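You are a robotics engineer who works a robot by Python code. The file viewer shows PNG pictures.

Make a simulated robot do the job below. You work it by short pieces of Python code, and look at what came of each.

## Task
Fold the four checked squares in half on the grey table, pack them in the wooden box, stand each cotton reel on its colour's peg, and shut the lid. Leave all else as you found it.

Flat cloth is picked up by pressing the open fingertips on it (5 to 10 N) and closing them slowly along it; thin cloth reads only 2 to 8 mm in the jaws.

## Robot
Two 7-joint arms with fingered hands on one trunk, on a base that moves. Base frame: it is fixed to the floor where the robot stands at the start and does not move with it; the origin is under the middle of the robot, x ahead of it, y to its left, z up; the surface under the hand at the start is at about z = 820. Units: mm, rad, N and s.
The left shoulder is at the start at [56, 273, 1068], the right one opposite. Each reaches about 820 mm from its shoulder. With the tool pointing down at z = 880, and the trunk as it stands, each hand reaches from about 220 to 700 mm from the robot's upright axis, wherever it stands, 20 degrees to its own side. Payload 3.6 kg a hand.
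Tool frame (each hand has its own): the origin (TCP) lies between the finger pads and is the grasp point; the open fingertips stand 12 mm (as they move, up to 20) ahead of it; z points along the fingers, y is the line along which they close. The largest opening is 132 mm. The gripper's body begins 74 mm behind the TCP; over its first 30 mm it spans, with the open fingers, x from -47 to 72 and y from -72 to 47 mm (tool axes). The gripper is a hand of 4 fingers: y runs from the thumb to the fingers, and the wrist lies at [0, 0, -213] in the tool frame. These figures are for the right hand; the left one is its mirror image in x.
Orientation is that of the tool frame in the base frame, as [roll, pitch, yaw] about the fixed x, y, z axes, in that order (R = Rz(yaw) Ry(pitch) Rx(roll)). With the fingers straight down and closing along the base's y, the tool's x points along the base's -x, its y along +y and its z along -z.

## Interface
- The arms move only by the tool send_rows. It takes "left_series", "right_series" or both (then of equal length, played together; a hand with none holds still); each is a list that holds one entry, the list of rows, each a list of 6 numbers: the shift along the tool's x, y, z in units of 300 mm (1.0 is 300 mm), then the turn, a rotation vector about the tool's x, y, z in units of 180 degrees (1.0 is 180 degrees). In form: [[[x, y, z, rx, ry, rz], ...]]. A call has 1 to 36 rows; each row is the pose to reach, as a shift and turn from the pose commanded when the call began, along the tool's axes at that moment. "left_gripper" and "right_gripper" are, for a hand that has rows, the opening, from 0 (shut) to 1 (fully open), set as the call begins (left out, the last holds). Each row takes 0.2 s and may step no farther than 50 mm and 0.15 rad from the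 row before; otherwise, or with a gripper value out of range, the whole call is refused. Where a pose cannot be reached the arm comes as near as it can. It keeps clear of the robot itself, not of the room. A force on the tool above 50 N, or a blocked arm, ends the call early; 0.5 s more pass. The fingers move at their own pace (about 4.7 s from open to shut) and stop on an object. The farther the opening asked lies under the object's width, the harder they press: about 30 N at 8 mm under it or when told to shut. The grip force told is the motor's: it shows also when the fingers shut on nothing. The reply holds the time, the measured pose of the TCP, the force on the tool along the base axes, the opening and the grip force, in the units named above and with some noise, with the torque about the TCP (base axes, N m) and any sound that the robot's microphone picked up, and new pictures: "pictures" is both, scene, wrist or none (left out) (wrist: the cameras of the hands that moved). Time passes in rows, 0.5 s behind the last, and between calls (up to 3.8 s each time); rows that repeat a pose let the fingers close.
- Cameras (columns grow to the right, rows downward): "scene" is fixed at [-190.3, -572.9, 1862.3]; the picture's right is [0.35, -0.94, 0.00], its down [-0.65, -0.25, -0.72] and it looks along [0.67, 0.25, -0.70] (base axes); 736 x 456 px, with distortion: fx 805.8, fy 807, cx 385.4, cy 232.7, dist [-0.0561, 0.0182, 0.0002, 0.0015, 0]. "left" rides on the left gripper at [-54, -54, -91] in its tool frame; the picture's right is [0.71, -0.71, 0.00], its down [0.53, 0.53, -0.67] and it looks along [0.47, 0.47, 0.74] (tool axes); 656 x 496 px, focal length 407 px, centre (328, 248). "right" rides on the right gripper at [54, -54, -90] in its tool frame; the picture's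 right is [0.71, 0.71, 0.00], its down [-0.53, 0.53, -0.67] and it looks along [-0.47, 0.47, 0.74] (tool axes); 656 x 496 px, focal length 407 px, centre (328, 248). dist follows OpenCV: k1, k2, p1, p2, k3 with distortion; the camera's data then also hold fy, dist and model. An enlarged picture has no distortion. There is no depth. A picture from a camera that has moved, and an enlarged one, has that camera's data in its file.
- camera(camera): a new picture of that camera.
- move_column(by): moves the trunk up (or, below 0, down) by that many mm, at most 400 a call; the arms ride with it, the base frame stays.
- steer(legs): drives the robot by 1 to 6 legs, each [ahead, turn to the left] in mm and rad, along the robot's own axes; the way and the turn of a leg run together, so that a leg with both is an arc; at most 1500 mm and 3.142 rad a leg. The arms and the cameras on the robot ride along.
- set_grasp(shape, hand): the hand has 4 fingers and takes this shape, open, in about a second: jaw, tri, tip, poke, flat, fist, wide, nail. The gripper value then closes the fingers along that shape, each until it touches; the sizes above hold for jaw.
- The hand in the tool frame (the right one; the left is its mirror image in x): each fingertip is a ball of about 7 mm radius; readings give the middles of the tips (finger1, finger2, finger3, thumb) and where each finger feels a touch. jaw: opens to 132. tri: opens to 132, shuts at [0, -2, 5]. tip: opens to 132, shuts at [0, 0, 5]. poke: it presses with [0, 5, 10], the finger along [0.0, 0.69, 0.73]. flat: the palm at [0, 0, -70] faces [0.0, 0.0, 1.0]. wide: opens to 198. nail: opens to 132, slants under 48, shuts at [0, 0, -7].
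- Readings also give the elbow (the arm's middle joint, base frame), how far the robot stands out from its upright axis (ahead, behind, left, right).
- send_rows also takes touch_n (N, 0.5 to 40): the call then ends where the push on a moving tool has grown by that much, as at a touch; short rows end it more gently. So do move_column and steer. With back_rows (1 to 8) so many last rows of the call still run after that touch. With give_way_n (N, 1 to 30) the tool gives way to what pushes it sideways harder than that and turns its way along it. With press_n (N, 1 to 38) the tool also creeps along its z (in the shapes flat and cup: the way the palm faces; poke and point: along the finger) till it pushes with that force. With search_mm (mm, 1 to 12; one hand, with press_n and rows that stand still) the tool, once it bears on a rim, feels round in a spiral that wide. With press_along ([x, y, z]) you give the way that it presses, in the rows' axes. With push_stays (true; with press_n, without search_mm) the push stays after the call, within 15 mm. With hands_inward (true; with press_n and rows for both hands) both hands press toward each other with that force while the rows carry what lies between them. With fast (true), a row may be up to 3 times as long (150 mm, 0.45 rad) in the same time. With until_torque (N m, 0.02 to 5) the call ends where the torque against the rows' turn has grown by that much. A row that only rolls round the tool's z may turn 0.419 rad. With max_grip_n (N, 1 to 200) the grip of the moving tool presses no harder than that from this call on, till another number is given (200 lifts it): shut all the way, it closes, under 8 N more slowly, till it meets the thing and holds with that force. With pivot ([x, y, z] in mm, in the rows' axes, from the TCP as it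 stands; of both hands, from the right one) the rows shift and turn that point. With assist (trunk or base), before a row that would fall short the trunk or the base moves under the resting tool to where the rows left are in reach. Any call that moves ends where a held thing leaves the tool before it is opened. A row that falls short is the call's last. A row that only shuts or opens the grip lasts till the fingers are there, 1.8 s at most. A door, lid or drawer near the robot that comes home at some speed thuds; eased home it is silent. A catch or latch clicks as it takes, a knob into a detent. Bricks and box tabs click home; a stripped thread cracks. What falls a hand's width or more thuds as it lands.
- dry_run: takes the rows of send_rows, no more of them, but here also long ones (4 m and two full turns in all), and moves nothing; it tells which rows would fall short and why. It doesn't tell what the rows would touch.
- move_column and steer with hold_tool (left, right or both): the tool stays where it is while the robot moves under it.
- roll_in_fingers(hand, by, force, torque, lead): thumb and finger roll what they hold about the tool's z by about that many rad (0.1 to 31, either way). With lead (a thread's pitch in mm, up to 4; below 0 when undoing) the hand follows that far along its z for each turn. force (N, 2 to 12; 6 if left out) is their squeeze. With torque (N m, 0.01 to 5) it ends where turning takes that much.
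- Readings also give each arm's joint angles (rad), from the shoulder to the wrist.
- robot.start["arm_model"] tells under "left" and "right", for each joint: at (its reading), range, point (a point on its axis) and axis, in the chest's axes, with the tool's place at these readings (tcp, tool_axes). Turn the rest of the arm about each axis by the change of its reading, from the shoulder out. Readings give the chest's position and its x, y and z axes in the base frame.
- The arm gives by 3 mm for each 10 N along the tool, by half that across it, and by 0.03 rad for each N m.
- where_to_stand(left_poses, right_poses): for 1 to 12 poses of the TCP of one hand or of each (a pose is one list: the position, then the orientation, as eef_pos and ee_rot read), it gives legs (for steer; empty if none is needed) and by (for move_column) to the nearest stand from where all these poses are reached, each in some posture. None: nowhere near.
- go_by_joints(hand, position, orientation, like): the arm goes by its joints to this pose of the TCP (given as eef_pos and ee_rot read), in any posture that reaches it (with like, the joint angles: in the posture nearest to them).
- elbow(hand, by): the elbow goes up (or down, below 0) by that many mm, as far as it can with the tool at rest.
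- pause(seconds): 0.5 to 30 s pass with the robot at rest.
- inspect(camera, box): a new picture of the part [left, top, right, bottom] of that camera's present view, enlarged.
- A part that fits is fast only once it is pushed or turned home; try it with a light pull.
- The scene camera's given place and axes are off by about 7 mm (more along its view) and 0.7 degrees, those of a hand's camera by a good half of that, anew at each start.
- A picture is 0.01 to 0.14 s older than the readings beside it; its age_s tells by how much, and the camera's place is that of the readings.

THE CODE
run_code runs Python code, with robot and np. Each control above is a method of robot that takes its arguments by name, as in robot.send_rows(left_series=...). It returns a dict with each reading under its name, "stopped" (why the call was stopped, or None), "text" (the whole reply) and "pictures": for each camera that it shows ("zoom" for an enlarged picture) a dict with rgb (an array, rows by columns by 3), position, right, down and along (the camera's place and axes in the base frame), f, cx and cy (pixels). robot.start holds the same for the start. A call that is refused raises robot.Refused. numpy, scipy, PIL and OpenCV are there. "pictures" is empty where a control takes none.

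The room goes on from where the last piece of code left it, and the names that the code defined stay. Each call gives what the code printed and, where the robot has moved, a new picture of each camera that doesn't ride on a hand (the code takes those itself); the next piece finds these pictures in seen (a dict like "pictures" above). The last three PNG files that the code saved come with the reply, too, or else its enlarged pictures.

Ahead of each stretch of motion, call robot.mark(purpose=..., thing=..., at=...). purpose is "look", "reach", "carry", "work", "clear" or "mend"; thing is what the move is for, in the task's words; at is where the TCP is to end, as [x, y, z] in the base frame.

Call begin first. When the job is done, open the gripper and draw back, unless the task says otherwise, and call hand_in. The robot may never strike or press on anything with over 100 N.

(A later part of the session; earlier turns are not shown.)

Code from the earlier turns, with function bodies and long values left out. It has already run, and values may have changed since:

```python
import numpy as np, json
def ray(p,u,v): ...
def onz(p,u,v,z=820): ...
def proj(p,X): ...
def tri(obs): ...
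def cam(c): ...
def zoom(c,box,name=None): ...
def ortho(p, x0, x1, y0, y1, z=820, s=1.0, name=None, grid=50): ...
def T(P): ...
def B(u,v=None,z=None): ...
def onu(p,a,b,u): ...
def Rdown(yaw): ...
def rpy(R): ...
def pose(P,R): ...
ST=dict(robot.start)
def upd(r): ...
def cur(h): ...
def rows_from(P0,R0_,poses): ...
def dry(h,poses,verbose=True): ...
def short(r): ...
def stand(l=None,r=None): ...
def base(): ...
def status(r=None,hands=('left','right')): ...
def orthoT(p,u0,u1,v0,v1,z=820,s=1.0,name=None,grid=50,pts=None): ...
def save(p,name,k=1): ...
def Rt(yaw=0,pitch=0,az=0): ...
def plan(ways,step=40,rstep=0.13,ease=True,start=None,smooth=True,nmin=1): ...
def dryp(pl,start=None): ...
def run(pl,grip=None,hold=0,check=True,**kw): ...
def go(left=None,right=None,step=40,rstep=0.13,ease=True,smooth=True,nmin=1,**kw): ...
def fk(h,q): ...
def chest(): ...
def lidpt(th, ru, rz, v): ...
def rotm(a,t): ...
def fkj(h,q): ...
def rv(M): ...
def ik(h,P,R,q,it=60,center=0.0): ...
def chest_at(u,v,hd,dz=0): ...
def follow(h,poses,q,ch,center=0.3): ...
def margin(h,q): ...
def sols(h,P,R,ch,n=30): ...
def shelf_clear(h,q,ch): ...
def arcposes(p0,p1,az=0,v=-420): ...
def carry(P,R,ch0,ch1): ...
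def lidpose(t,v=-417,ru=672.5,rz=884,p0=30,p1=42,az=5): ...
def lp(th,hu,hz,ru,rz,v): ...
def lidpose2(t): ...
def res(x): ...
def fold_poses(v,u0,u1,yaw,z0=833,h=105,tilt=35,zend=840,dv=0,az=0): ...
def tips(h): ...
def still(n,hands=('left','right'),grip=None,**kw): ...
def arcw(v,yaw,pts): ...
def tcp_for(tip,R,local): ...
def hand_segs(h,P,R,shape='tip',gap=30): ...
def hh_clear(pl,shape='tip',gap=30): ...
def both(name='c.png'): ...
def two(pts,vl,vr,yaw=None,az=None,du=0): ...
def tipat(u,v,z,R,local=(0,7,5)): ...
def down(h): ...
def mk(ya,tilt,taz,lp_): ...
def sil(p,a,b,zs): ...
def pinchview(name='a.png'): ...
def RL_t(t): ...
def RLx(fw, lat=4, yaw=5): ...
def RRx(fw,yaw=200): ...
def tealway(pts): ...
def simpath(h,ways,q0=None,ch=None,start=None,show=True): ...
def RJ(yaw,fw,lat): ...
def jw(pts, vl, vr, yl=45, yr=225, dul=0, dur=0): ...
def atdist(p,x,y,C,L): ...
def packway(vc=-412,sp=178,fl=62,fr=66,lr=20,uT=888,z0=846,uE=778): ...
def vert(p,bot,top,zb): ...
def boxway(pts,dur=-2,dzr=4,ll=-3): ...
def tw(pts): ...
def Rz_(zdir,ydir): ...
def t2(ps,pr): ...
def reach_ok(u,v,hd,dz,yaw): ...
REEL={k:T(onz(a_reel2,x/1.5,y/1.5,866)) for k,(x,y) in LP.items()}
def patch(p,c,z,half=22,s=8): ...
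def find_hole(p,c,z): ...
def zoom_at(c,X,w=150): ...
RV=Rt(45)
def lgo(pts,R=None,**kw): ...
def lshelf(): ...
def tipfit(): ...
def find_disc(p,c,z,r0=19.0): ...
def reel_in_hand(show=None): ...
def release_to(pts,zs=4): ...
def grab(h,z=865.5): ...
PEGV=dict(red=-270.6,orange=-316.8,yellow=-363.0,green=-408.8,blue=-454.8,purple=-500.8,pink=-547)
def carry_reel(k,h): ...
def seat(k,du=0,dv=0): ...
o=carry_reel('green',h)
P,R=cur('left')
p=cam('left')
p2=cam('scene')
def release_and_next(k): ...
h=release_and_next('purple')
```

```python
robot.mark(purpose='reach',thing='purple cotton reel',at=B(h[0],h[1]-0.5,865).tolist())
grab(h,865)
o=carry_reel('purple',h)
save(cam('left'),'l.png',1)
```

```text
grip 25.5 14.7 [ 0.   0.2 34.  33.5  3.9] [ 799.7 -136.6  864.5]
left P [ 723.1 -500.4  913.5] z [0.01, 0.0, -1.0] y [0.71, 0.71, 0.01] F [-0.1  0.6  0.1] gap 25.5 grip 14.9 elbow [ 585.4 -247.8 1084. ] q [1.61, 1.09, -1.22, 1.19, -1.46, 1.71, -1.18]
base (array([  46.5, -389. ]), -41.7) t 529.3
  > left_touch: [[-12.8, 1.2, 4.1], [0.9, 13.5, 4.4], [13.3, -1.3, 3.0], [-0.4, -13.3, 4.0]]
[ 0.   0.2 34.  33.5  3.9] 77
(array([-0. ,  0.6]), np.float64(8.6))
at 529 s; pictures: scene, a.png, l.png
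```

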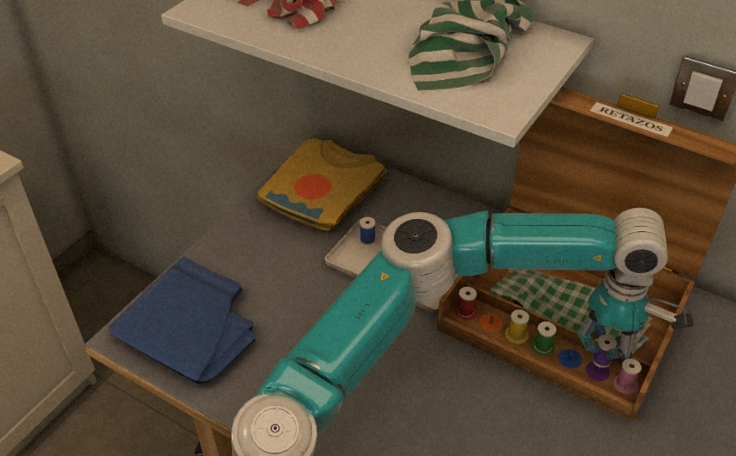

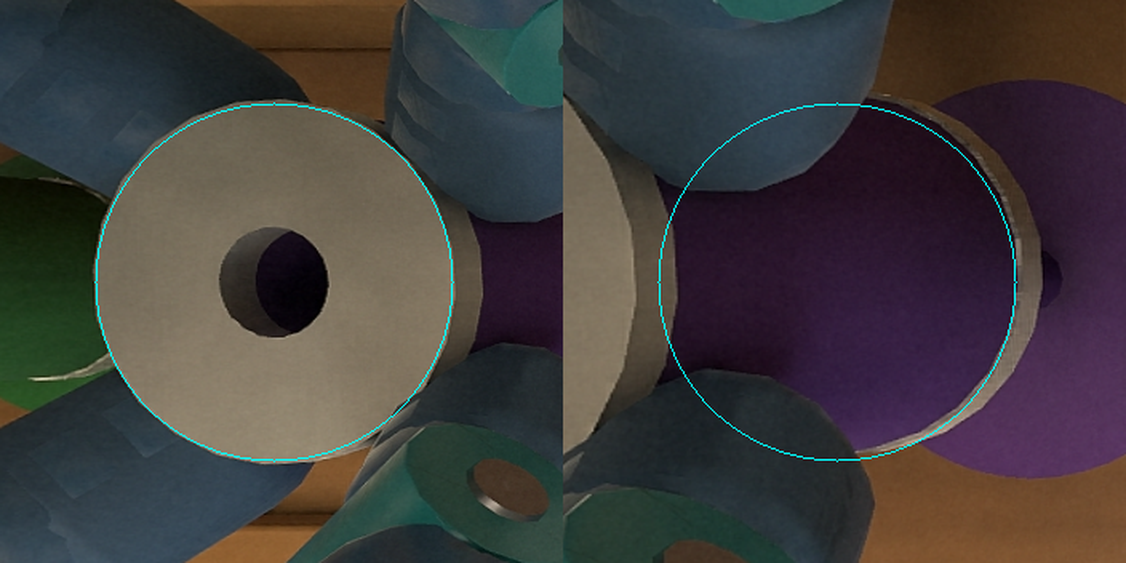

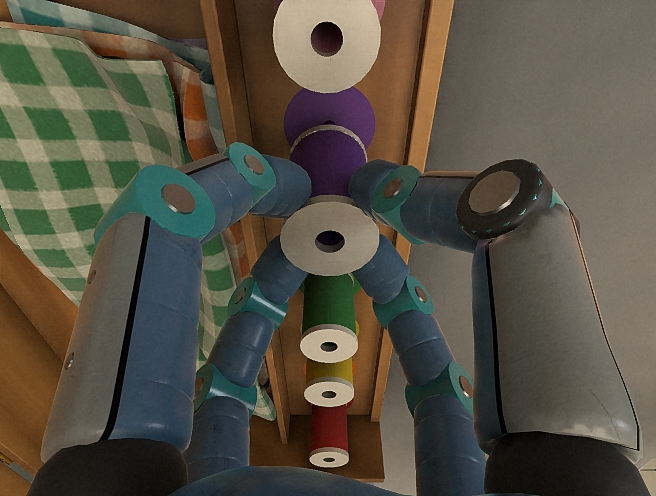

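```python
z=seat('purple'); print(z)
```

```text
STOPPED: stopped in row 6 (left hand): the force on the tool changed by as much as was asked; the commanded pose now lies on the row's line, as far along as the tool got
left P [ 723.2 -499.4  885.1] z [-0.0, -0.0, -1.0] y [0.71, 0.71, -0.0] F [0.4 0.4 1. ] gap 25.8 grip 15.5 elbow [ 587.3 -243.1 1070.8] q [1.56, 1.1, -1.23, 1.22, -1.46, 1.66, -1.18]
base (array([  46.5, -389. ]), -41.7) t 531.3
  > left_touch: [[-13.5, 1.3, 4.1], [0.6, 14.3, 3.8], [13.1, -0.7, 3.2], [-1.4, -12.5, 4.1]]
885.1
at 531 s; pictures: scene, c.png
```

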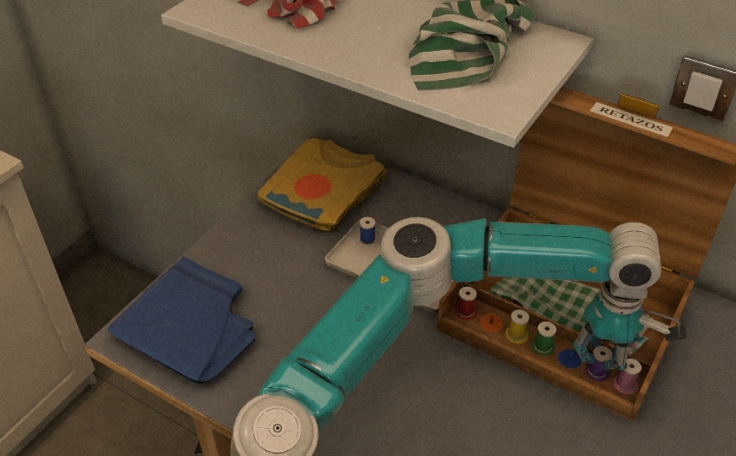

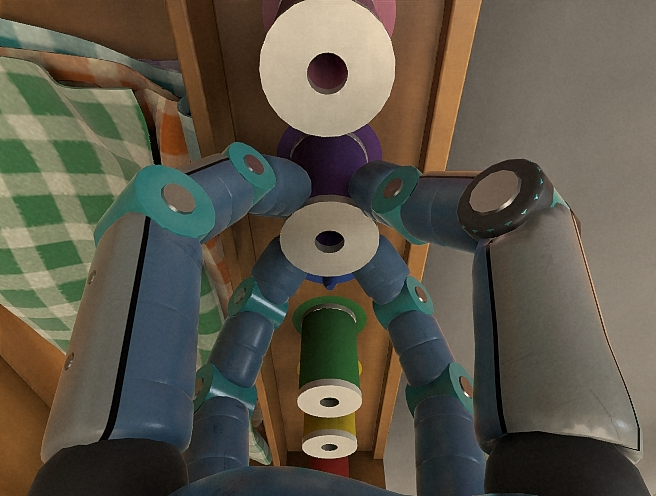

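```python
h=release_and_next('orange')
```

```text
left P [ 723.9 -500.   884.6] z [-0.01, 0.0, -1.0] y [0.7, 0.71, -0.0] F [ 0.1  0.4 -0.1] gap 39.5 grip 0.1 elbow [ 586.9 -246.2 1069.9] q [1.56, 1.09, -1.23, 1.2, -1.46, 1.67, -1.17]
base (array([  46.5, -389. ]), -41.7) t 532.4
left P [799.5 -83.3 892. ] z [-0.0, -0.0, -1.0] y [0.71, 0.71, -0.0] F [0.1 0.4 0. ] gap 42.6 grip 0.0 elbow [ 513.7  -33.8 1101. ] q [1.16, 1.82, -1.21, 1.06, -1.25, 1.56, -2.09]
base (array([  46.5, -389. ]), -41.7) t 535.9
50
[799.  -83.4   8.5]
at 536 s; pictures: scene, h.png, l.png
```

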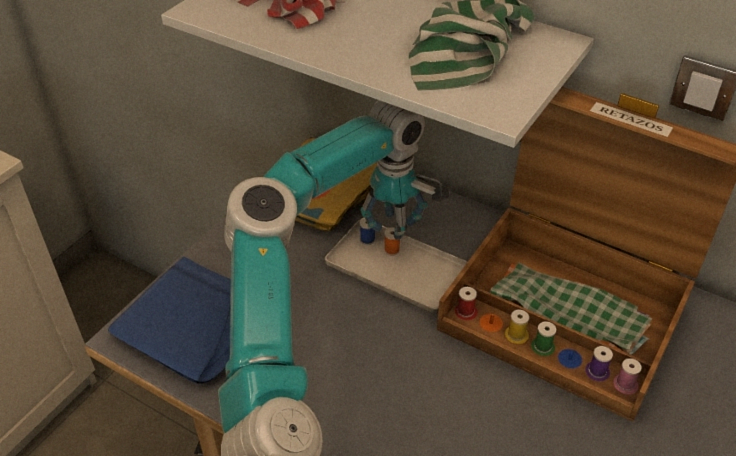

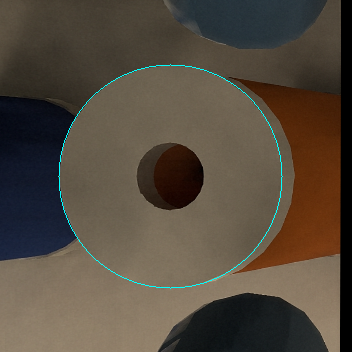

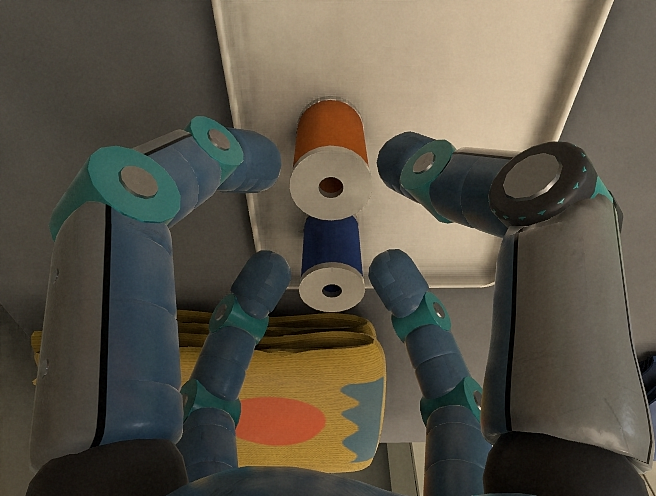

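```python
robot.mark(purpose='reach',thing='orange cotton reel',at=B(h[0],h[1]-0.5,865).tolist())
grab(h,865)
o=carry_reel('orange',h)
save(cam('left'),'l.png',1)
```

```text
grip 25.8 10.5 [ 0.2  0.3 33.8 34.4  4. ] [799.5 -84.3 865.5]
left P [ 723.3 -315.6  912.6] z [0.0, -0.0, -1.0] y [0.71, 0.71, 0.0] F [ 0.   0.9 -0.1] gap 25.8 grip 10.9 elbow [ 549.4  -85.2 1093.9] q [1.37, 1.62, -1.1, 1.58, -1.36, 1.66, -1.33]
base (array([  46.6, -389. ]), -41.7) t 541.5
  > left_touch: [[-12.4, 0.7, 4.3], [0.7, 13.7, 4.5], [13.9, 0.0, 4.8], [-1.7, -13.6, 3.5]]
[ 0.2  0.3 33.8 34.4  4. ] 30
(array([-0.1, -0.5]), np.float64(8.53))
at 541 s; pictures: scene, a.png, l.png
```

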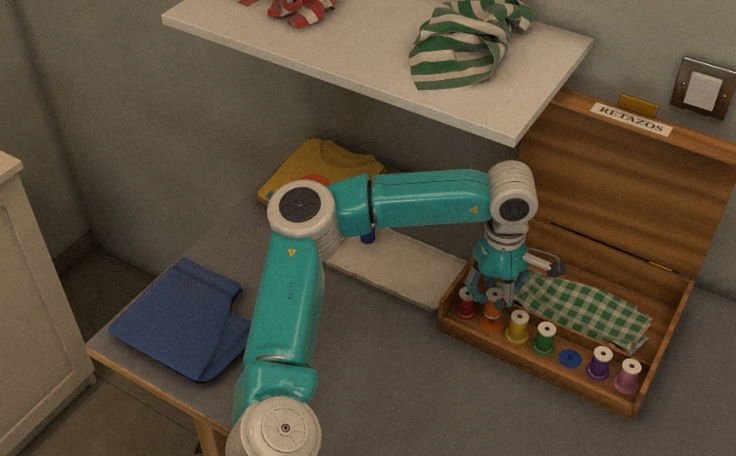

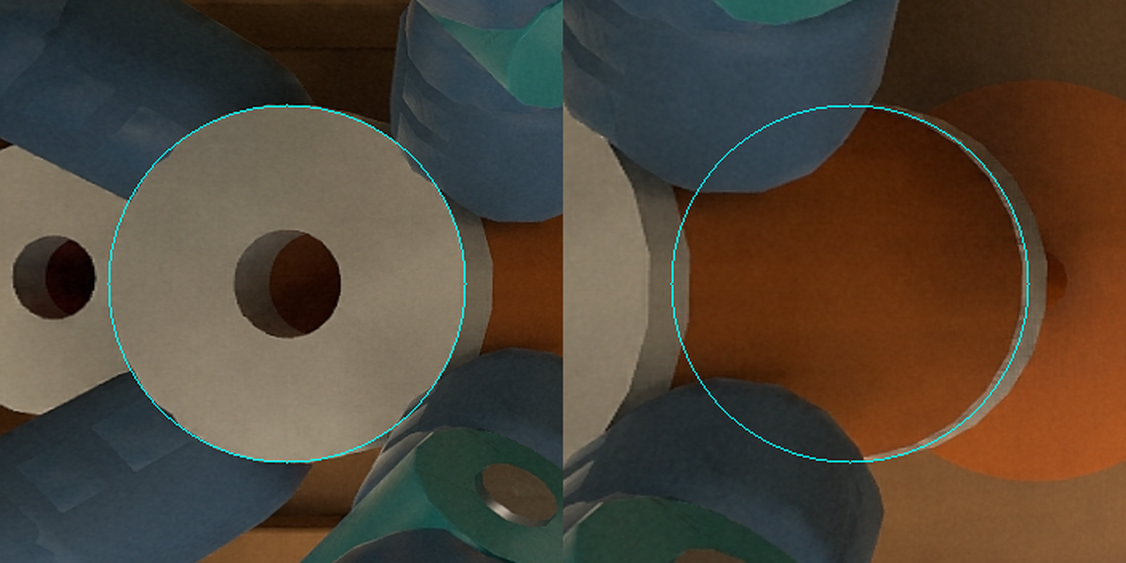

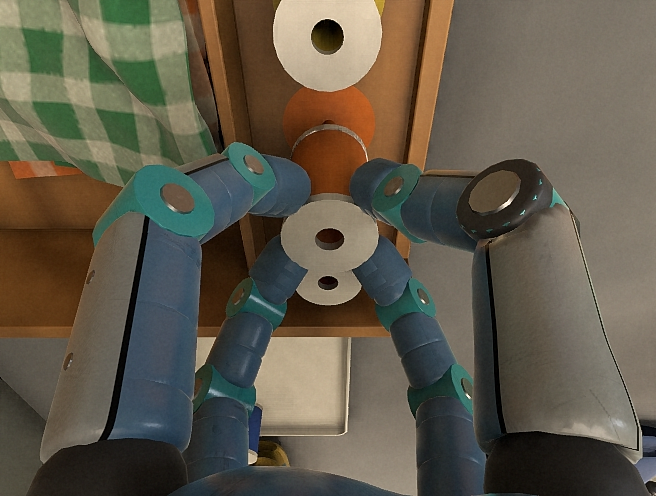

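```python
z=seat('orange',dv=0.3); print(z)
```

```text
STOPPED: stopped in row 6 (left hand): the force on the tool changed by as much as was asked; the commanded pose now lies on the row's line, as far along as the tool got
left P [ 723.7 -315.5  886.6] z [0.0, -0.0, -1.0] y [0.71, 0.71, 0.0] F [-0.1  0.1  0.1] gap 25.8 grip 12.1 elbow [ 550.  -83. 1087.] q [1.32, 1.62, -1.11, 1.6, -1.37, 1.6, -1.33]
base (array([  46.5, -389. ]), -41.7) t 543.4
  > left_touch: [[-13.4, 1.1, 3.5], [1.7, 13.9, 4.6], [13.6, -0.7, 4.2], [-1.1, -12.7, 3.7]]
886.6
at 543 s; pictures: scene, c.png
```

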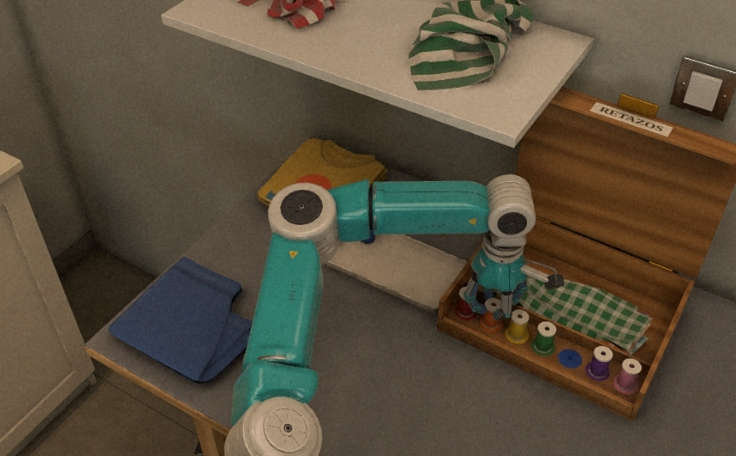

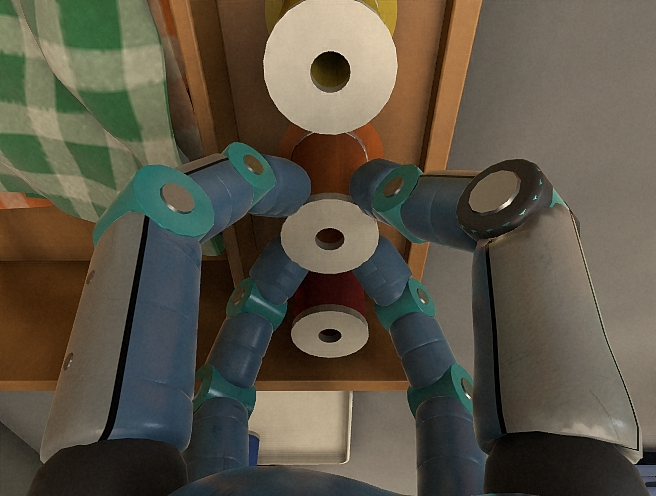

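```python
c=REEL['blue']
P=T(cur('left')[0])
W=[(P[0],P[1],906),(P[0]+1,P[1]+8,917),(760,-240,918),(c[0]-12,c[1]-40,908),(c[0],c[1],892),(c[0],c[1],865)]
print(simpath('left',[(B(*w),RV) for w in W],True))
```

```text
Traceback (most recent call last):
  File "code110", line 9, in simpath
    o=follow(h,pl,q,ch);dq=max(np.abs(b[0]-a).max() for a,b in zip([q]+[x[0] for x in o[:-1]],o))
  File "code11", line 43, in follow
    q,e,O=ik(h,C.T@(P-c),C.T@R,q,25,center);out.append((q,e,T(c+C@O[3])))
          ~~^^^^^^^^^^^^^^^^^^^^^^^^^^^^^^^
  File "code11", line 23, in ik
    p,r_,J,O=fkj(h,q);e=np.r_[(P-p)/300,rv(R@r_.T)];n=np.linalg.norm(e)
             ~~~^^^^^
  File "code11", line 14, in fkj
    Ri=rotm(m['ax'][i],q[i]-m['at'][i]);t=t+Q@(m['pt'][i]-Ri@m['pt'][i]);Q=Q@Ri
                       ~^^^
IndexError: too many indices for array: array is 0-dimensional, but 1 were indexed
at 543 s; pictures: none, as the robot has not moved
```

```python
q,out=simpath('left',[(B(*w),RV) for w in W])
```

```text
[ 723.7 -315.5  906. ] err 0 marg 0.40 shelf 38 dq 0.15 [1.47, 1.63, -1.26, 1.58, -1.33, 1.61, -1.34] [ 548.   -86.  1101.9]
   [ 724.7 -307.5  917. ] err 0 marg 0.40 shelf 27 dq 0.11 [1.58, 1.66, -1.37, 1.57, -1.3, 1.6, -1.37] [ 543.2  -82.6 1112.5]
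   [ 760. -240.  918.] err 0 marg 0.42 shelf 26 dq 0.08 [1.66, 1.73, -1.54, 1.42, -1.28, 1.58, -1.61] [ 530.1  -64.3 1119.2]
   [786.5 -72.5 908. ] err 0 marg 0.43 shelf 27 dq 0.08 [1.38, 1.89, -1.44, 1.12, -1.23, 1.56, -2.09] [ 501.1  -23.7 1113.5]
   [798.5 -32.5 892. ] err 0 marg 0.46 shelf 44 dq 0.09 [1.28, 1.85, -1.43, 0.95, -1.18, 1.53, -2.25] [ 508.9  -29.  1104.8]
   [798.5 -32.5 865. ] err 0 marg 0.51 shelf 63 dq 0.06 [1.17, 1.84, -1.4, 0.97, -1.14, 1.45, -2.25] [ 509.7  -27.6 1099.1]
at 543 s; pictures: none, as the robot has not moved
```

```python
h=release_and_next('blue')
```

```text
left P [ 723.8 -315.5  886.8] z [0.0, -0.0, -1.0] y [0.71, 0.71, 0.0] F [-0.2  0.1 -0.3] gap 39.1 grip 0.1 elbow [ 550.  -83. 1087.] q [1.32, 1.62, -1.11, 1.6, -1.37, 1.6, -1.33]
base (array([  46.5, -389. ]), -41.7) t 544.5
left P [796.4 -32.4 892.2] z [-0.01, -0.0, -1.0] y [0.7, 0.71, -0.0] F [-0.   0.6  0. ] gap 42.6 grip 0.0 elbow [ 508.2  -26.6 1100.9] q [1.06, 1.85, -1.18, 0.94, -1.2, 1.56, -2.24]
base (array([  46.5, -389. ]), -41.7) t 547.2
51
[798.6 -31.4   8.4]
at 547 s; pictures: scene, h.png, l.png
```

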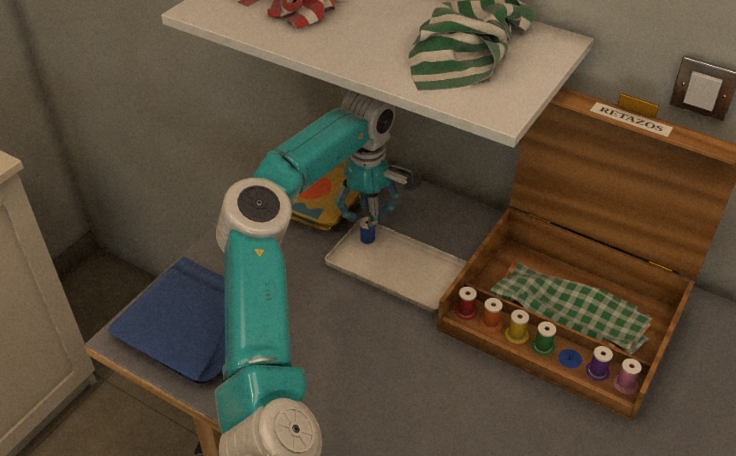

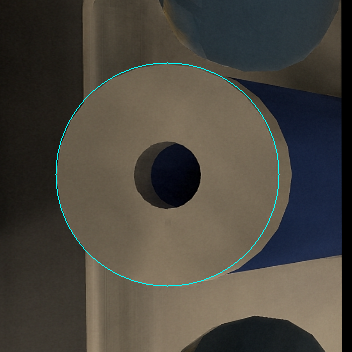

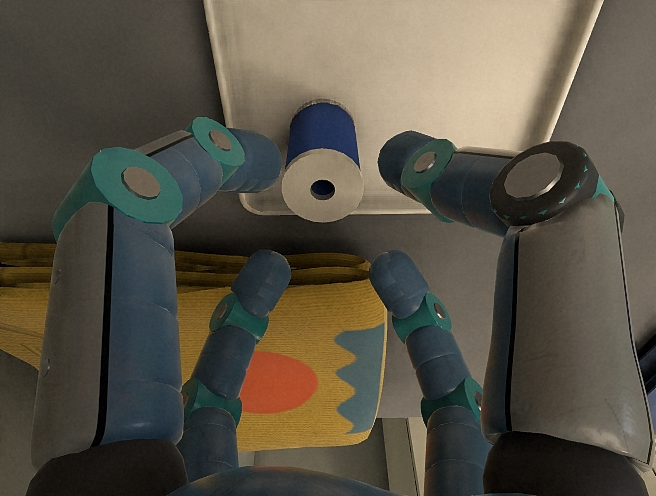

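```python
p=robot.camera(camera='left'); 
print(p['text'][:1500])
```

```text
taken
at 547 s; pictures: none, as the robot has not moved
```

```python
h2=h.copy(); h2[0]-=1.5
robot.mark(purpose='reach',thing='blue cotton reel',at=B(h[0],h[1]-0.5,865).tolist())
grab(h2,865)
o=carry_reel('blue',h)
save(cam('left'),'l.png',1)
```

```text
grip 25.1 15.2 [ 0.5  0.2 33.7 34.6  4. ] [798.  -31.5 864.9]
left P [ 723.9 -454.2  914. ] z [0.0, -0.0, -1.0] y [0.71, 0.7, -0.0] F [ 0.2  0.6 -0.5] gap 25.5 grip 15.3 elbow [ 588.8 -205.1 1063.9] q [1.47, 1.2, -1.02, 1.32, -1.52, 1.79, -1.18]
base (array([  46.5, -389. ]), -41.7) t 553.7
  > left_touch: [[-13.4, 1.2, 5.1], [1.2, 13.7, 4.0], [14.0, -0.5, 4.8], [-0.9, -13.4, 3.9]]
[ 0.5  0.2 33.7 34.6  4. ] 66
(array([-0.1, -0.2]), np.float64(8.45))
at 554 s; pictures: scene, a.png, l.png
```

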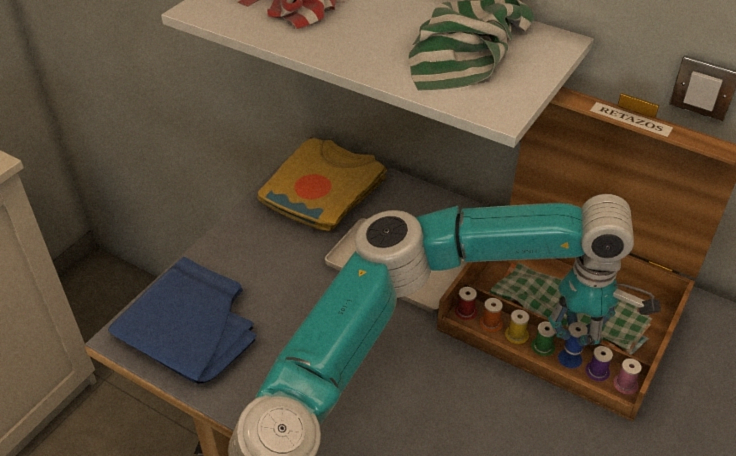

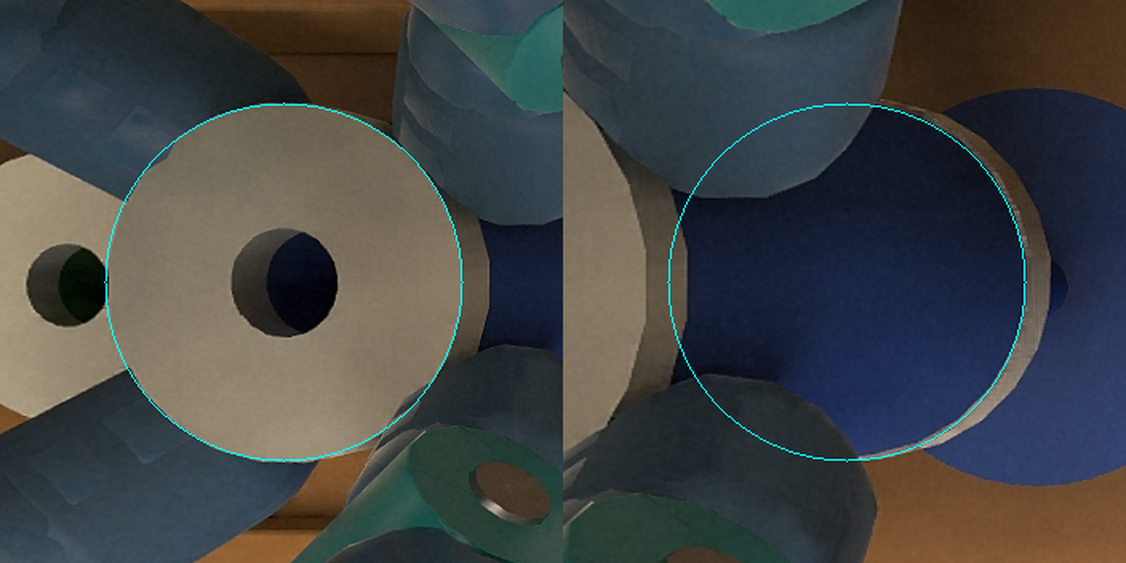

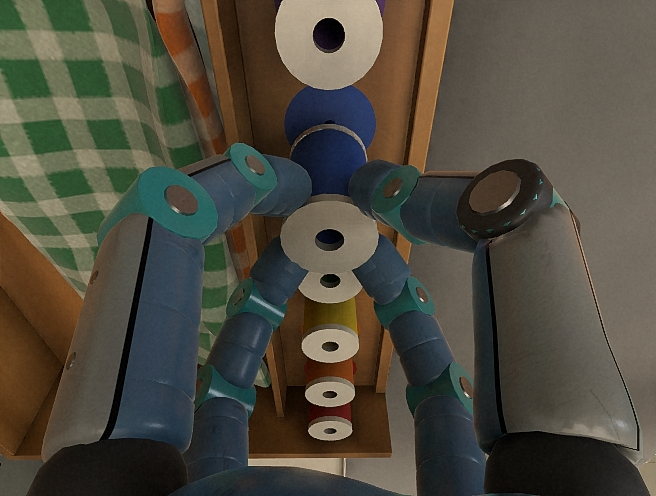

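```python
z=seat('blue'); print(z)
```

```text
STOPPED: stopped in row 6 (left hand): the force on the tool changed by as much as was asked; the commanded pose now lies on the row's line, as far along as the tool got
left P [ 723.2 -453.5  886.2] z [-0.0, -0.0, -1.0] y [0.7, 0.71, -0.0] F [-0.1  0.2  1.1] gap 25.5 grip 14.9 elbow [ 588.8 -200.2 1052.1] q [1.41, 1.2, -1.02, 1.35, -1.53, 1.74, -1.16]
base (array([  46.5, -389. ]), -41.7) t 555.7
  > left_touch: [[-13.1, 1.1, 4.8], [1.3, 13.8, 4.1], [14.1, -1.2, 4.6], [-1.6, -12.7, 4.3]]
886.2
at 556 s; pictures: scene, c.png
```

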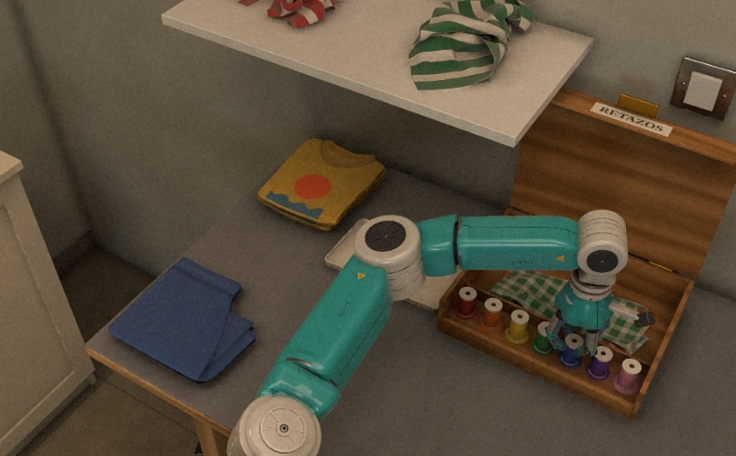

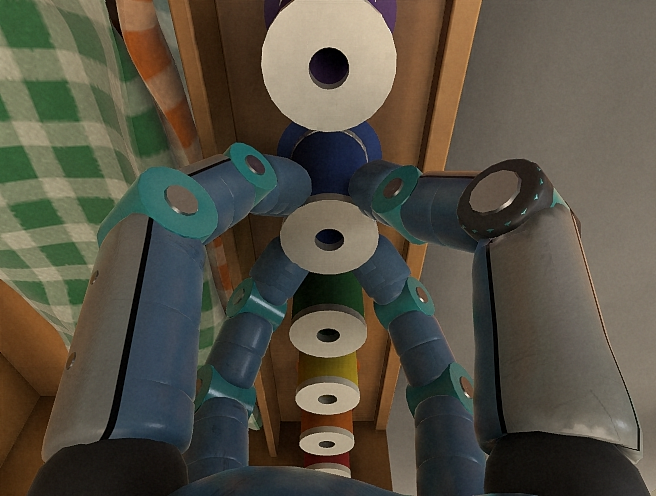

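```python
ch0=chest(); print(T(ch0[0]))
def lp(t,p,v=-417,ru=674,rz=884,az=5):
    R_=Rt(az,p,az);return (lidpt(t,ru,rz,v)-5*R_[:,2],R_)
P=T(cur('left')[0])
Wout=[(B(P[0],P[1],908),RV),(B(705,P[1]-2,930),Rt(35,6,5)),(B(690,-462,950),Rt(10,25,5))]
q1,out=simpath('left',Wout)
for dz in (180,220,260):
    print('dz',dz)
    cl=[shelf_clear('left',q1,(ch0[0]+[0,0,d],ch0[1])) for d in np.linspace(0,dz,12)];print(np.round(cl))
    ch=(ch0[0]+np.array([0,0,dz]),ch0[1])
    st=(Wout[-1][0]+[0,0,dz],Wout[-1][1])
    ways=[(B(850,-425,1190),Rt(5,40,5)),lp(95,42,ru=655,rz=878),lp(95,42)]+[lp(t,30+12*t/95) for t in (80,65,50,35,20,10,0)]+[(B(630,-417,882),Rt(5,30,5))]
    q2,out=simpath('left',ways,q0=q1,ch=ch,start=st)
save(cam('right'),'r.png',1)
```

```text
[  64.1 -406.7 1011. ]
   [ 723.2 -453.5  908. ] err 0 marg 0.38 shelf 59 dq 0.35 [1.65, 1.25, -1.37, 1.33, -1.35, 1.63, -1.2] [ 582.4 -201.5 1099. ]
   [ 705.  -455.5  930. ] err 0 marg 0.45 shelf 50 dq 0.16 [1.89, 1.31, -1.65, 1.5, -1.31, 1.51, -1.27] [ 568.5 -191.5 1142. ]
   [ 690. -462.  950.] err 0 marg 0.50 shelf 57 dq 0.05 [1.99, 1.34, -1.69, 1.8, -1.61, 1.5, -1.41] [ 559.8 -183.7 1160.8]
dz 180
[ 88.  83.  79.  77.  77.  77.  79.  82.  87.  94. 103. 108.]
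   [ 850. -425. 1190.] err 0 marg 0.51 shelf 65 dq 0.08 [1.93, 1.32, -1.66, 1.36, -1.85, 1.38, -1.88] [ 565.2 -189.4 1329.8]
   [ 944.4 -417.3 1181. ] err 0 marg 0.67 shelf 45 dq 0.19 [1.82, 1.11, -1.63, 0.78, -1.8, 1.19, -2.21] [ 576.5 -252.7 1301.6]
   [ 948.8 -417.3 1161.5] err 0 marg 0.75 shelf 31 dq 0.04 [1.78, 1.1, -1.63, 0.78, -1.81, 1.16, -2.19] [ 579.  -253.  1292.6]
   [ 880.  -417.3 1156.2] err 0 marg 0.72 shelf 34 dq 0.19 [1.83, 1.29, -1.64, 1.26, -1.87, 1.29, -1.92] [ 573.2 -195.2 1309.9]
   [ 815.  -417.3 1133.1] err 0 marg 0.64 shelf 43 dq 0.12 [1.83, 1.39, -1.63, 1.59, -1.9, 1.37, -1.71] [ 567.3 -164.  1312.2]
   [ 758.3 -417.3 1094. ] err 0 marg 0.60 shelf 51 dq 0.09 [1.79, 1.44, -1.64, 1.83, -1.93, 1.41, -1.51] [ 565.8 -149.4 1305.9]
   [ 713.6 -417.2 1041.6] err 0 marg 0.51 shelf 63 dq 0.06 [1.7, 1.43, -1.64, 2.0, -1.99, 1.4, -1.33] [ 570.2 -148.7 1290.6]
   [ 684.  -417.2  979.3] err 0 marg 0.44 shelf 75 dq 0.05 [1.57, 1.38, -1.65, 2.07, -2.09, 1.37, -1.18] [ 578.7 -157.7 1264. ]
   [ 673.8 -417.2  934.3] err 0 marg 0.45 shelf 66 dq 0.05 [1.47, 1.33, -1.66, 2.06, -2.17, 1.33, -1.11] [ 584.  -166.  1240.3]
   [ 671.5 -417.2  888.3] err 0 marg 0.48 shelf 62 dq 0.05 [1.37, 1.27, -1.66, 2.0, -2.24, 1.28, -1.08] [ 587.5 -174.6 1213.7]
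   [ 630. -417.  882.] err 0 marg 0.40 shelf 61 dq 0.07 [1.37, 1.24, -1.69, 2.12, -2.29, 1.36, -0.94] [ 588.8 -182.4 1208.2]
dz 220
[ 88.  82.  78.  77.  77.  79.  83.  91. 101. 108. 106. 106.]
   [ 850. -425. 1190.] err 0 marg 0.52 shelf 65 dq 0.07 [1.85, 1.33, -1.65, 1.41, -1.9, 1.33, -1.81] [ 570.5 -185.3 1354.1]
   [ 944.4 -417.3 1181. ] err 0 marg 0.72 shelf 55 dq 0.17 [1.75, 1.13, -1.63, 0.86, -1.84, 1.14, -2.13] [ 581.4 -243.2 1325.9]
   [ 948.8 -417.3 1161.5] err 0 marg 0.82 shelf 41 dq 0.04 [1.71, 1.12, -1.63, 0.85, -1.84, 1.11, -2.11] [ 583.5 -245.5 1316.6]
   [ 880.  -417.3 1156.2] err 0 marg 0.77 shelf 45 dq 0.18 [1.75, 1.29, -1.63, 1.31, -1.92, 1.23, -1.85] [ 577.6 -192.3 1334.2]
   [ 815.  -417.3 1133.1] err 0 marg 0.69 shelf 50 dq 0.11 [1.74, 1.39, -1.62, 1.62, -1.96, 1.32, -1.64] [ 572.4 -163.9 1336. ]
   [ 758.3 -417.3 1094. ] err 0 marg 0.65 shelf 54 dq 0.08 [1.69, 1.42, -1.63, 1.85, -2.0, 1.36, -1.45] [ 571.8 -152.3 1328.5]
   [ 713.6 -417.2 1041.6] err 0 marg 0.52 shelf 63 dq 0.06 [1.6, 1.4, -1.64, 1.99, -2.08, 1.36, -1.27] [ 576.5 -154.3 1310.9]
   [ 684.  -417.2  979.3] err 0 marg 0.47 shelf 74 dq 0.05 [1.47, 1.33, -1.65, 2.04, -2.18, 1.33, -1.13] [ 583.8 -165.4 1281.5]
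   [ 673.8 -417.2  934.3] err 0 marg 0.49 shelf 65 dq 0.05 [1.38, 1.27, -1.67, 2.01, -2.26, 1.3, -1.07] [ 587.5 -174.7 1256.6]
   [ 671.5 -417.2  888.3] err 0 marg 0.54 shelf 61 dq 0.04 [1.3, 1.21, -1.68, 1.93, -2.32, 1.23, -1.04] [ 588.9 -184.5 1229.8]
   [ 630. -417.  882.] err 0 marg 0.47 shelf 60 dq 0.07 [1.29, 1.18, -1.71, 2.04, -2.37, 1.31, -0.9] [ 589.5 -192.2 1223.7]
dz 260
[ 88.  81.  77.  77.  78.  83.  92. 104. 107. 106. 106. 108.]
   [ 850. -425. 1190.] err 0 marg 0.53 shelf 65 dq 0.06 [1.77, 1.32, -1.65, 1.45, -1.95, 1.28, -1.74] [ 575.4 -183.8 1378.1]
   [ 944.4 -417.3 1181. ] err 0 marg 0.77 shelf 57 dq 0.17 [1.68, 1.13, -1.63, 0.91, -1.87, 1.09, -2.05] [ 585.3 -238.5 1349.5]
   [ 948.8 -417.3 1161.5] err 0 marg 0.85 shelf 52 dq 0.04 [1.64, 1.11, -1.63, 0.89, -1.88, 1.05, -2.05] [ 586.9 -242.5 1339.7]
   [ 880.  -417.3 1156.2] err 0 marg 0.83 shelf 56 dq 0.17 [1.67, 1.28, -1.63, 1.33, -1.97, 1.18, -1.79] [ 581.7 -192.2 1358. ]
   [ 815.  -417.3 1133.1] err 0 marg 0.74 shelf 57 dq 0.11 [1.65, 1.37, -1.62, 1.64, -2.02, 1.27, -1.58] [ 577.2 -166.1 1359.4]
   [ 758.3 -417.3 1094. ] err 0 marg 0.66 shelf 57 dq 0.08 [1.6, 1.39, -1.62, 1.85, -2.08, 1.31, -1.39] [ 577.3 -157.  1350.3]
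   [ 713.6 -417.2 1041.6] err 0 marg 0.54 shelf 64 dq 0.06 [1.51, 1.35, -1.64, 1.97, -2.16, 1.32, -1.21] [ 581.8 -161.4 1330.1]
   [ 684.  -417.2  979.3] err 0 marg 0.52 shelf 73 dq 0.05 [1.39, 1.28, -1.67, 1.99, -2.27, 1.29, -1.08] [ 587.3 -174.2 1298.5]
   [ 673.8 -417.2  934.3] err 0 marg 0.53 shelf 68 dq 0.04 [1.31, 1.21, -1.69, 1.94, -2.33, 1.25, -1.02] [ 589.  -184.7 1273. ]
   [ 671.5 -417.2  888.3] err 0 marg 0.48 shelf 62 dq 0.05 [1.24, 1.14, -1.71, 1.85, -2.39, 1.18, -1.0] [ 588.4 -195.9 1246.2]
   [ 630. -417.  882.] err 0 marg 0.42 shelf 62 dq 0.07 [1.24, 1.11, -1.75, 1.96, -2.44, 1.26, -0.87] [ 588.2 -203.6 1239.9]
at 556 s; pictures: r.png
```

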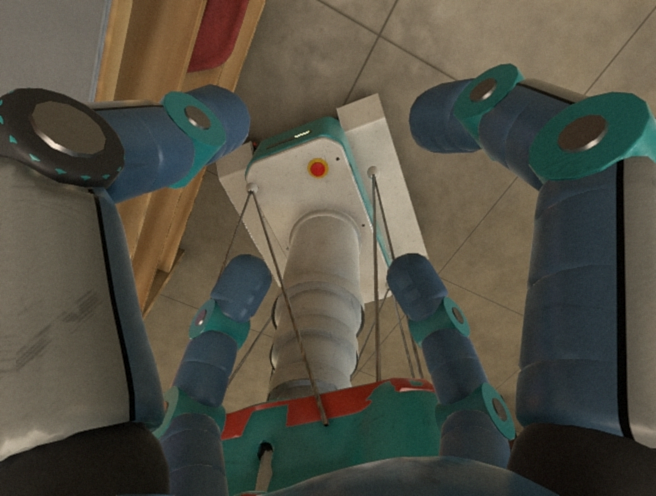

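```python
P=T(cur('left')[0])
robot.mark(purpose='clear',thing='blue cotton reel',at=B(690,-466,950).tolist())
r=lgo([(P[0],P[1],P[2]+0.5)],nmin=3,ease=False,grip=40); status(r,('left',))
r=go(left=[(B(P[0],P[1],908),RV),(B(708,P[1]-3,930),Rt(35,6,5)),(B(690,-466,950),Rt(10,25,8))],step=30,hold=1); status(r,('left','right')); print(lshelf())
q1=np.array(ST['left_joint angles']);ch0=chest()
print(np.round([shelf_clear('left',q1,(ch0[0]+[0,0,d],ch0[1])) for d in np.linspace(0,260,14)]))
save(cam('left'),'l.png',1)
zoom('scene',[420,230,720,440],'z.png')
```

```text
left P [ 723.5 -454.1  886.5] z [-0.0, -0.0, -1.0] y [0.71, 0.7, -0.0] F [-0.   0.8 -0.1] gap 39.9 grip 0.1 elbow [ 589.1 -201.1 1052.1] q [1.41, 1.2, -1.03, 1.35, -1.53, 1.74, -1.18]
base (array([  46.5, -389. ]), -41.7) t 556.8
left P [ 690.1 -466.2  950.7] z [0.42, 0.06, -0.91] y [0.89, 0.16, 0.42] F [0.4 0.6 0. ] gap 39.1 grip 0.1 elbow [ 583.9 -196.  1086.9] q [1.56, 1.25, -1.07, 1.77, -1.8, 1.82, -1.45]
right P [ 224.  -813.3  989.7] z [0.13, -0.12, -0.98] y [-0.95, 0.28, -0.16] F [ 0.6 -0.3  0.2] gap 60.0 grip 0.1 elbow [ -46.6 -931.7 1138.1] q [1.81, 1.17, -1.09, 2.05, -1.29, 1.71, 0.9]
base (array([  46.5, -389. ]), -41.7) t 558.8
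97
[ 97.  85.  76.  70.  67.  66.  66.  66.  67.  71.  78.  87.  99. 112.]
at 559 s; pictures: scene, l.png, z.png
```

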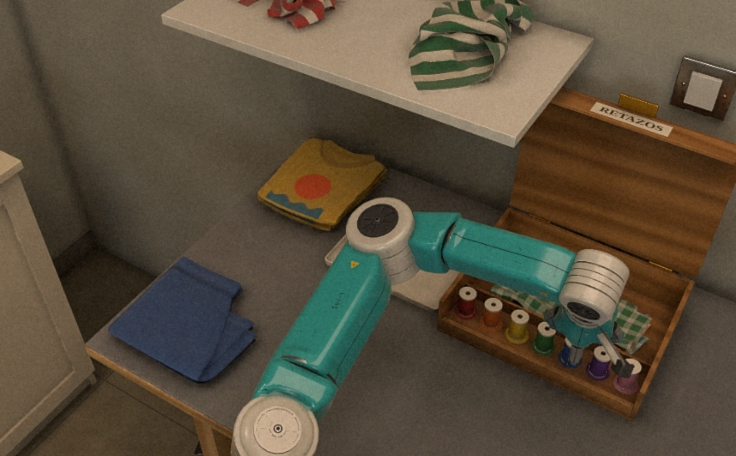

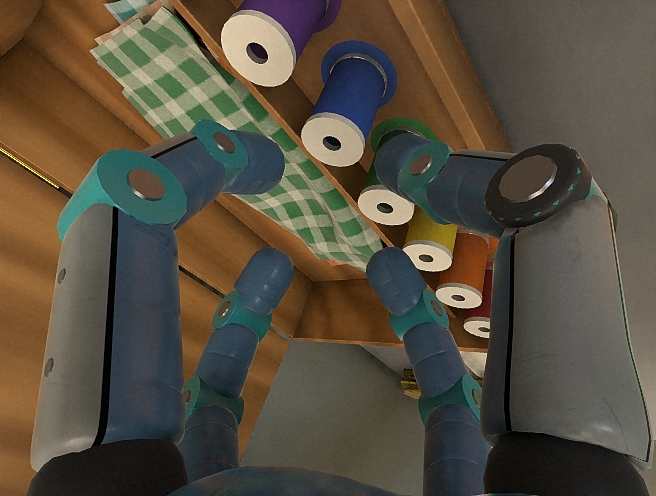

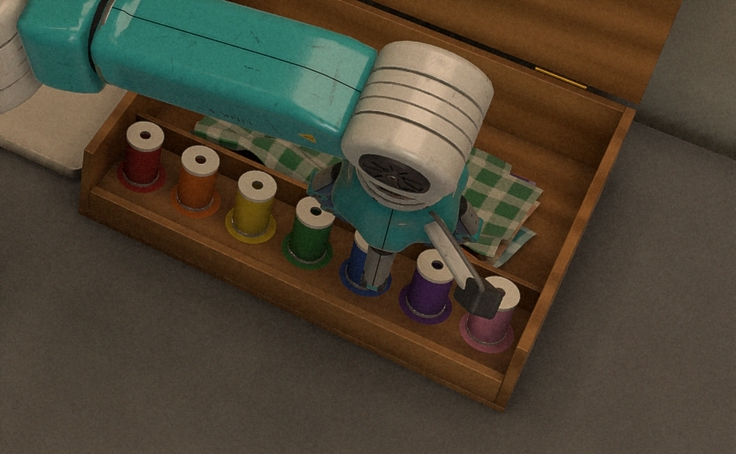

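```python
robot.mark(purpose='reach',thing='lid of the wooden box',at=B(690,-466,1190).tolist())
r=upd(robot.move_column(by=240)); status(r,('left','right')); print(r['text'][:300])
r=upd(robot.set_grasp(shape='poke',hand='left')); status(r,('left',)); print(r['text'])
print(T(chest()[0]), lshelf())
save(cam('left'),'l.png',1)
zoom('scene',[420,200,720,430],'z.png')
```

```text
left P [ 689.8 -466.3 1188.9] z [0.42, 0.06, -0.91] y [0.89, 0.16, 0.42] F [0.1 0.4 0. ] gap 39.1 grip 0.0 elbow [ 569.9 -196.3 1323.2] q [1.46, 1.17, -1.07, 1.67, -1.84, 1.8, -1.49]
right P [ 223.6 -813.4 1228.3] z [0.13, -0.12, -0.98] y [-0.95, 0.28, -0.16] F [ 0.5 -0.6  0.3] gap 60.0 grip 0.1 elbow [ -42.9 -923.9 1347.9] q [1.59, 1.05, -0.94, 1.97, -1.38, 1.82, 0.87]
base (array([  46.5, -389. ]), -41.7) t 562.1
t: 562.1
left_eef_pos: [594.3, -583.2, 1188.9]
left_ee_rot: [2.705, 0.014, 1.562]
left_force: [0.2, 0.4, 0.0]
left_ft_torque: [-0.06, 0.02, -0.01]
left_finger_gap: 39.1
left_grip_force: 0.0
left_shape: jaw
left_fingertips: [[-26.9, 0.7, 5.4], [0.7, 25.9, 5.1], [27.4, 0.3, 5.5], [0.0, -27.2, 5.8]]
le
left P [ 689.7 -466.3 1190. ] z [0.42, 0.06, -0.91] y [0.89, 0.16, 0.42] F [ 0.   0.4 -0.7] gap 0.0 grip 0.1 elbow [ 569.9 -196.3 1323.2] q [1.46, 1.17, -1.07, 1.67, -1.84, 1.81, -1.5]
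base (array([  46.5, -389. ]), -41.7) t 563.8
t: 563.8
left_eef_pos: [594.2, -583.1, 1190.0]
left_ee_rot: [2.705, 0.016, 1.562]
left_force: [0.1, 0.4, -0.7]
left_ft_torque: [-0.06, -0.04, 0.0]
left_finger_gap: 0.0
left_grip_force: 0.1
left_shape: poke
left_fingertips: [[-16.1, -0.5, -24.5], [-0.4, 18.7, -24.9], [18.0, 0.4, -26.3], [-0.4, 0.9, 4.9]]
left_joint angles: [1.461, 1.169, -1.072, 1.672, -1.838, 1.806, -1.496]
left_elbow: [525.1, -296.0, 1323.2]
right_eef_pos: [73.4, -840.3, 1229.2]
right_ee_rot: [-2.981, -0.075, -2.056]
right_force: [0.5, -0.6, 0.2]
right_ft_torque: [0.08, 0.06, 0.0]
right_finger_gap: 60.0
right_grip_force: 0.1
right_shape: jaw
right_fingertips: [[38.1, 0.3, 4.5], [0.2, 35.8, 4.9], [-36.3, 0.4, 5.4], [0.4, -37.9, 4.9]]
right_joint angles: [1.588, 1.054, -0.935, 1.97, -1.379, 1.819, 0.871]
right_elbow: [-209.3, -900.7, 1349.0]
trunk travel left (down, up): [-529.0, 147.0]
robot x, y, heading: [-24.5, -391.0, -0.909]
stands out: [580.0, 250.0, 560.0, 530.0]
chest position: [-23.1, -395.6, 1250.6]
chest axes: [[0.6173, -0.7867, -0.0072], [0.7867, 0.6173, 0.0], [0.0044, -0.0056, 1.0]]
stops so far: 2
[  48.7 -393.3 1250.6] 108
at 564 s; pictures: scene, l.png, z.png
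```

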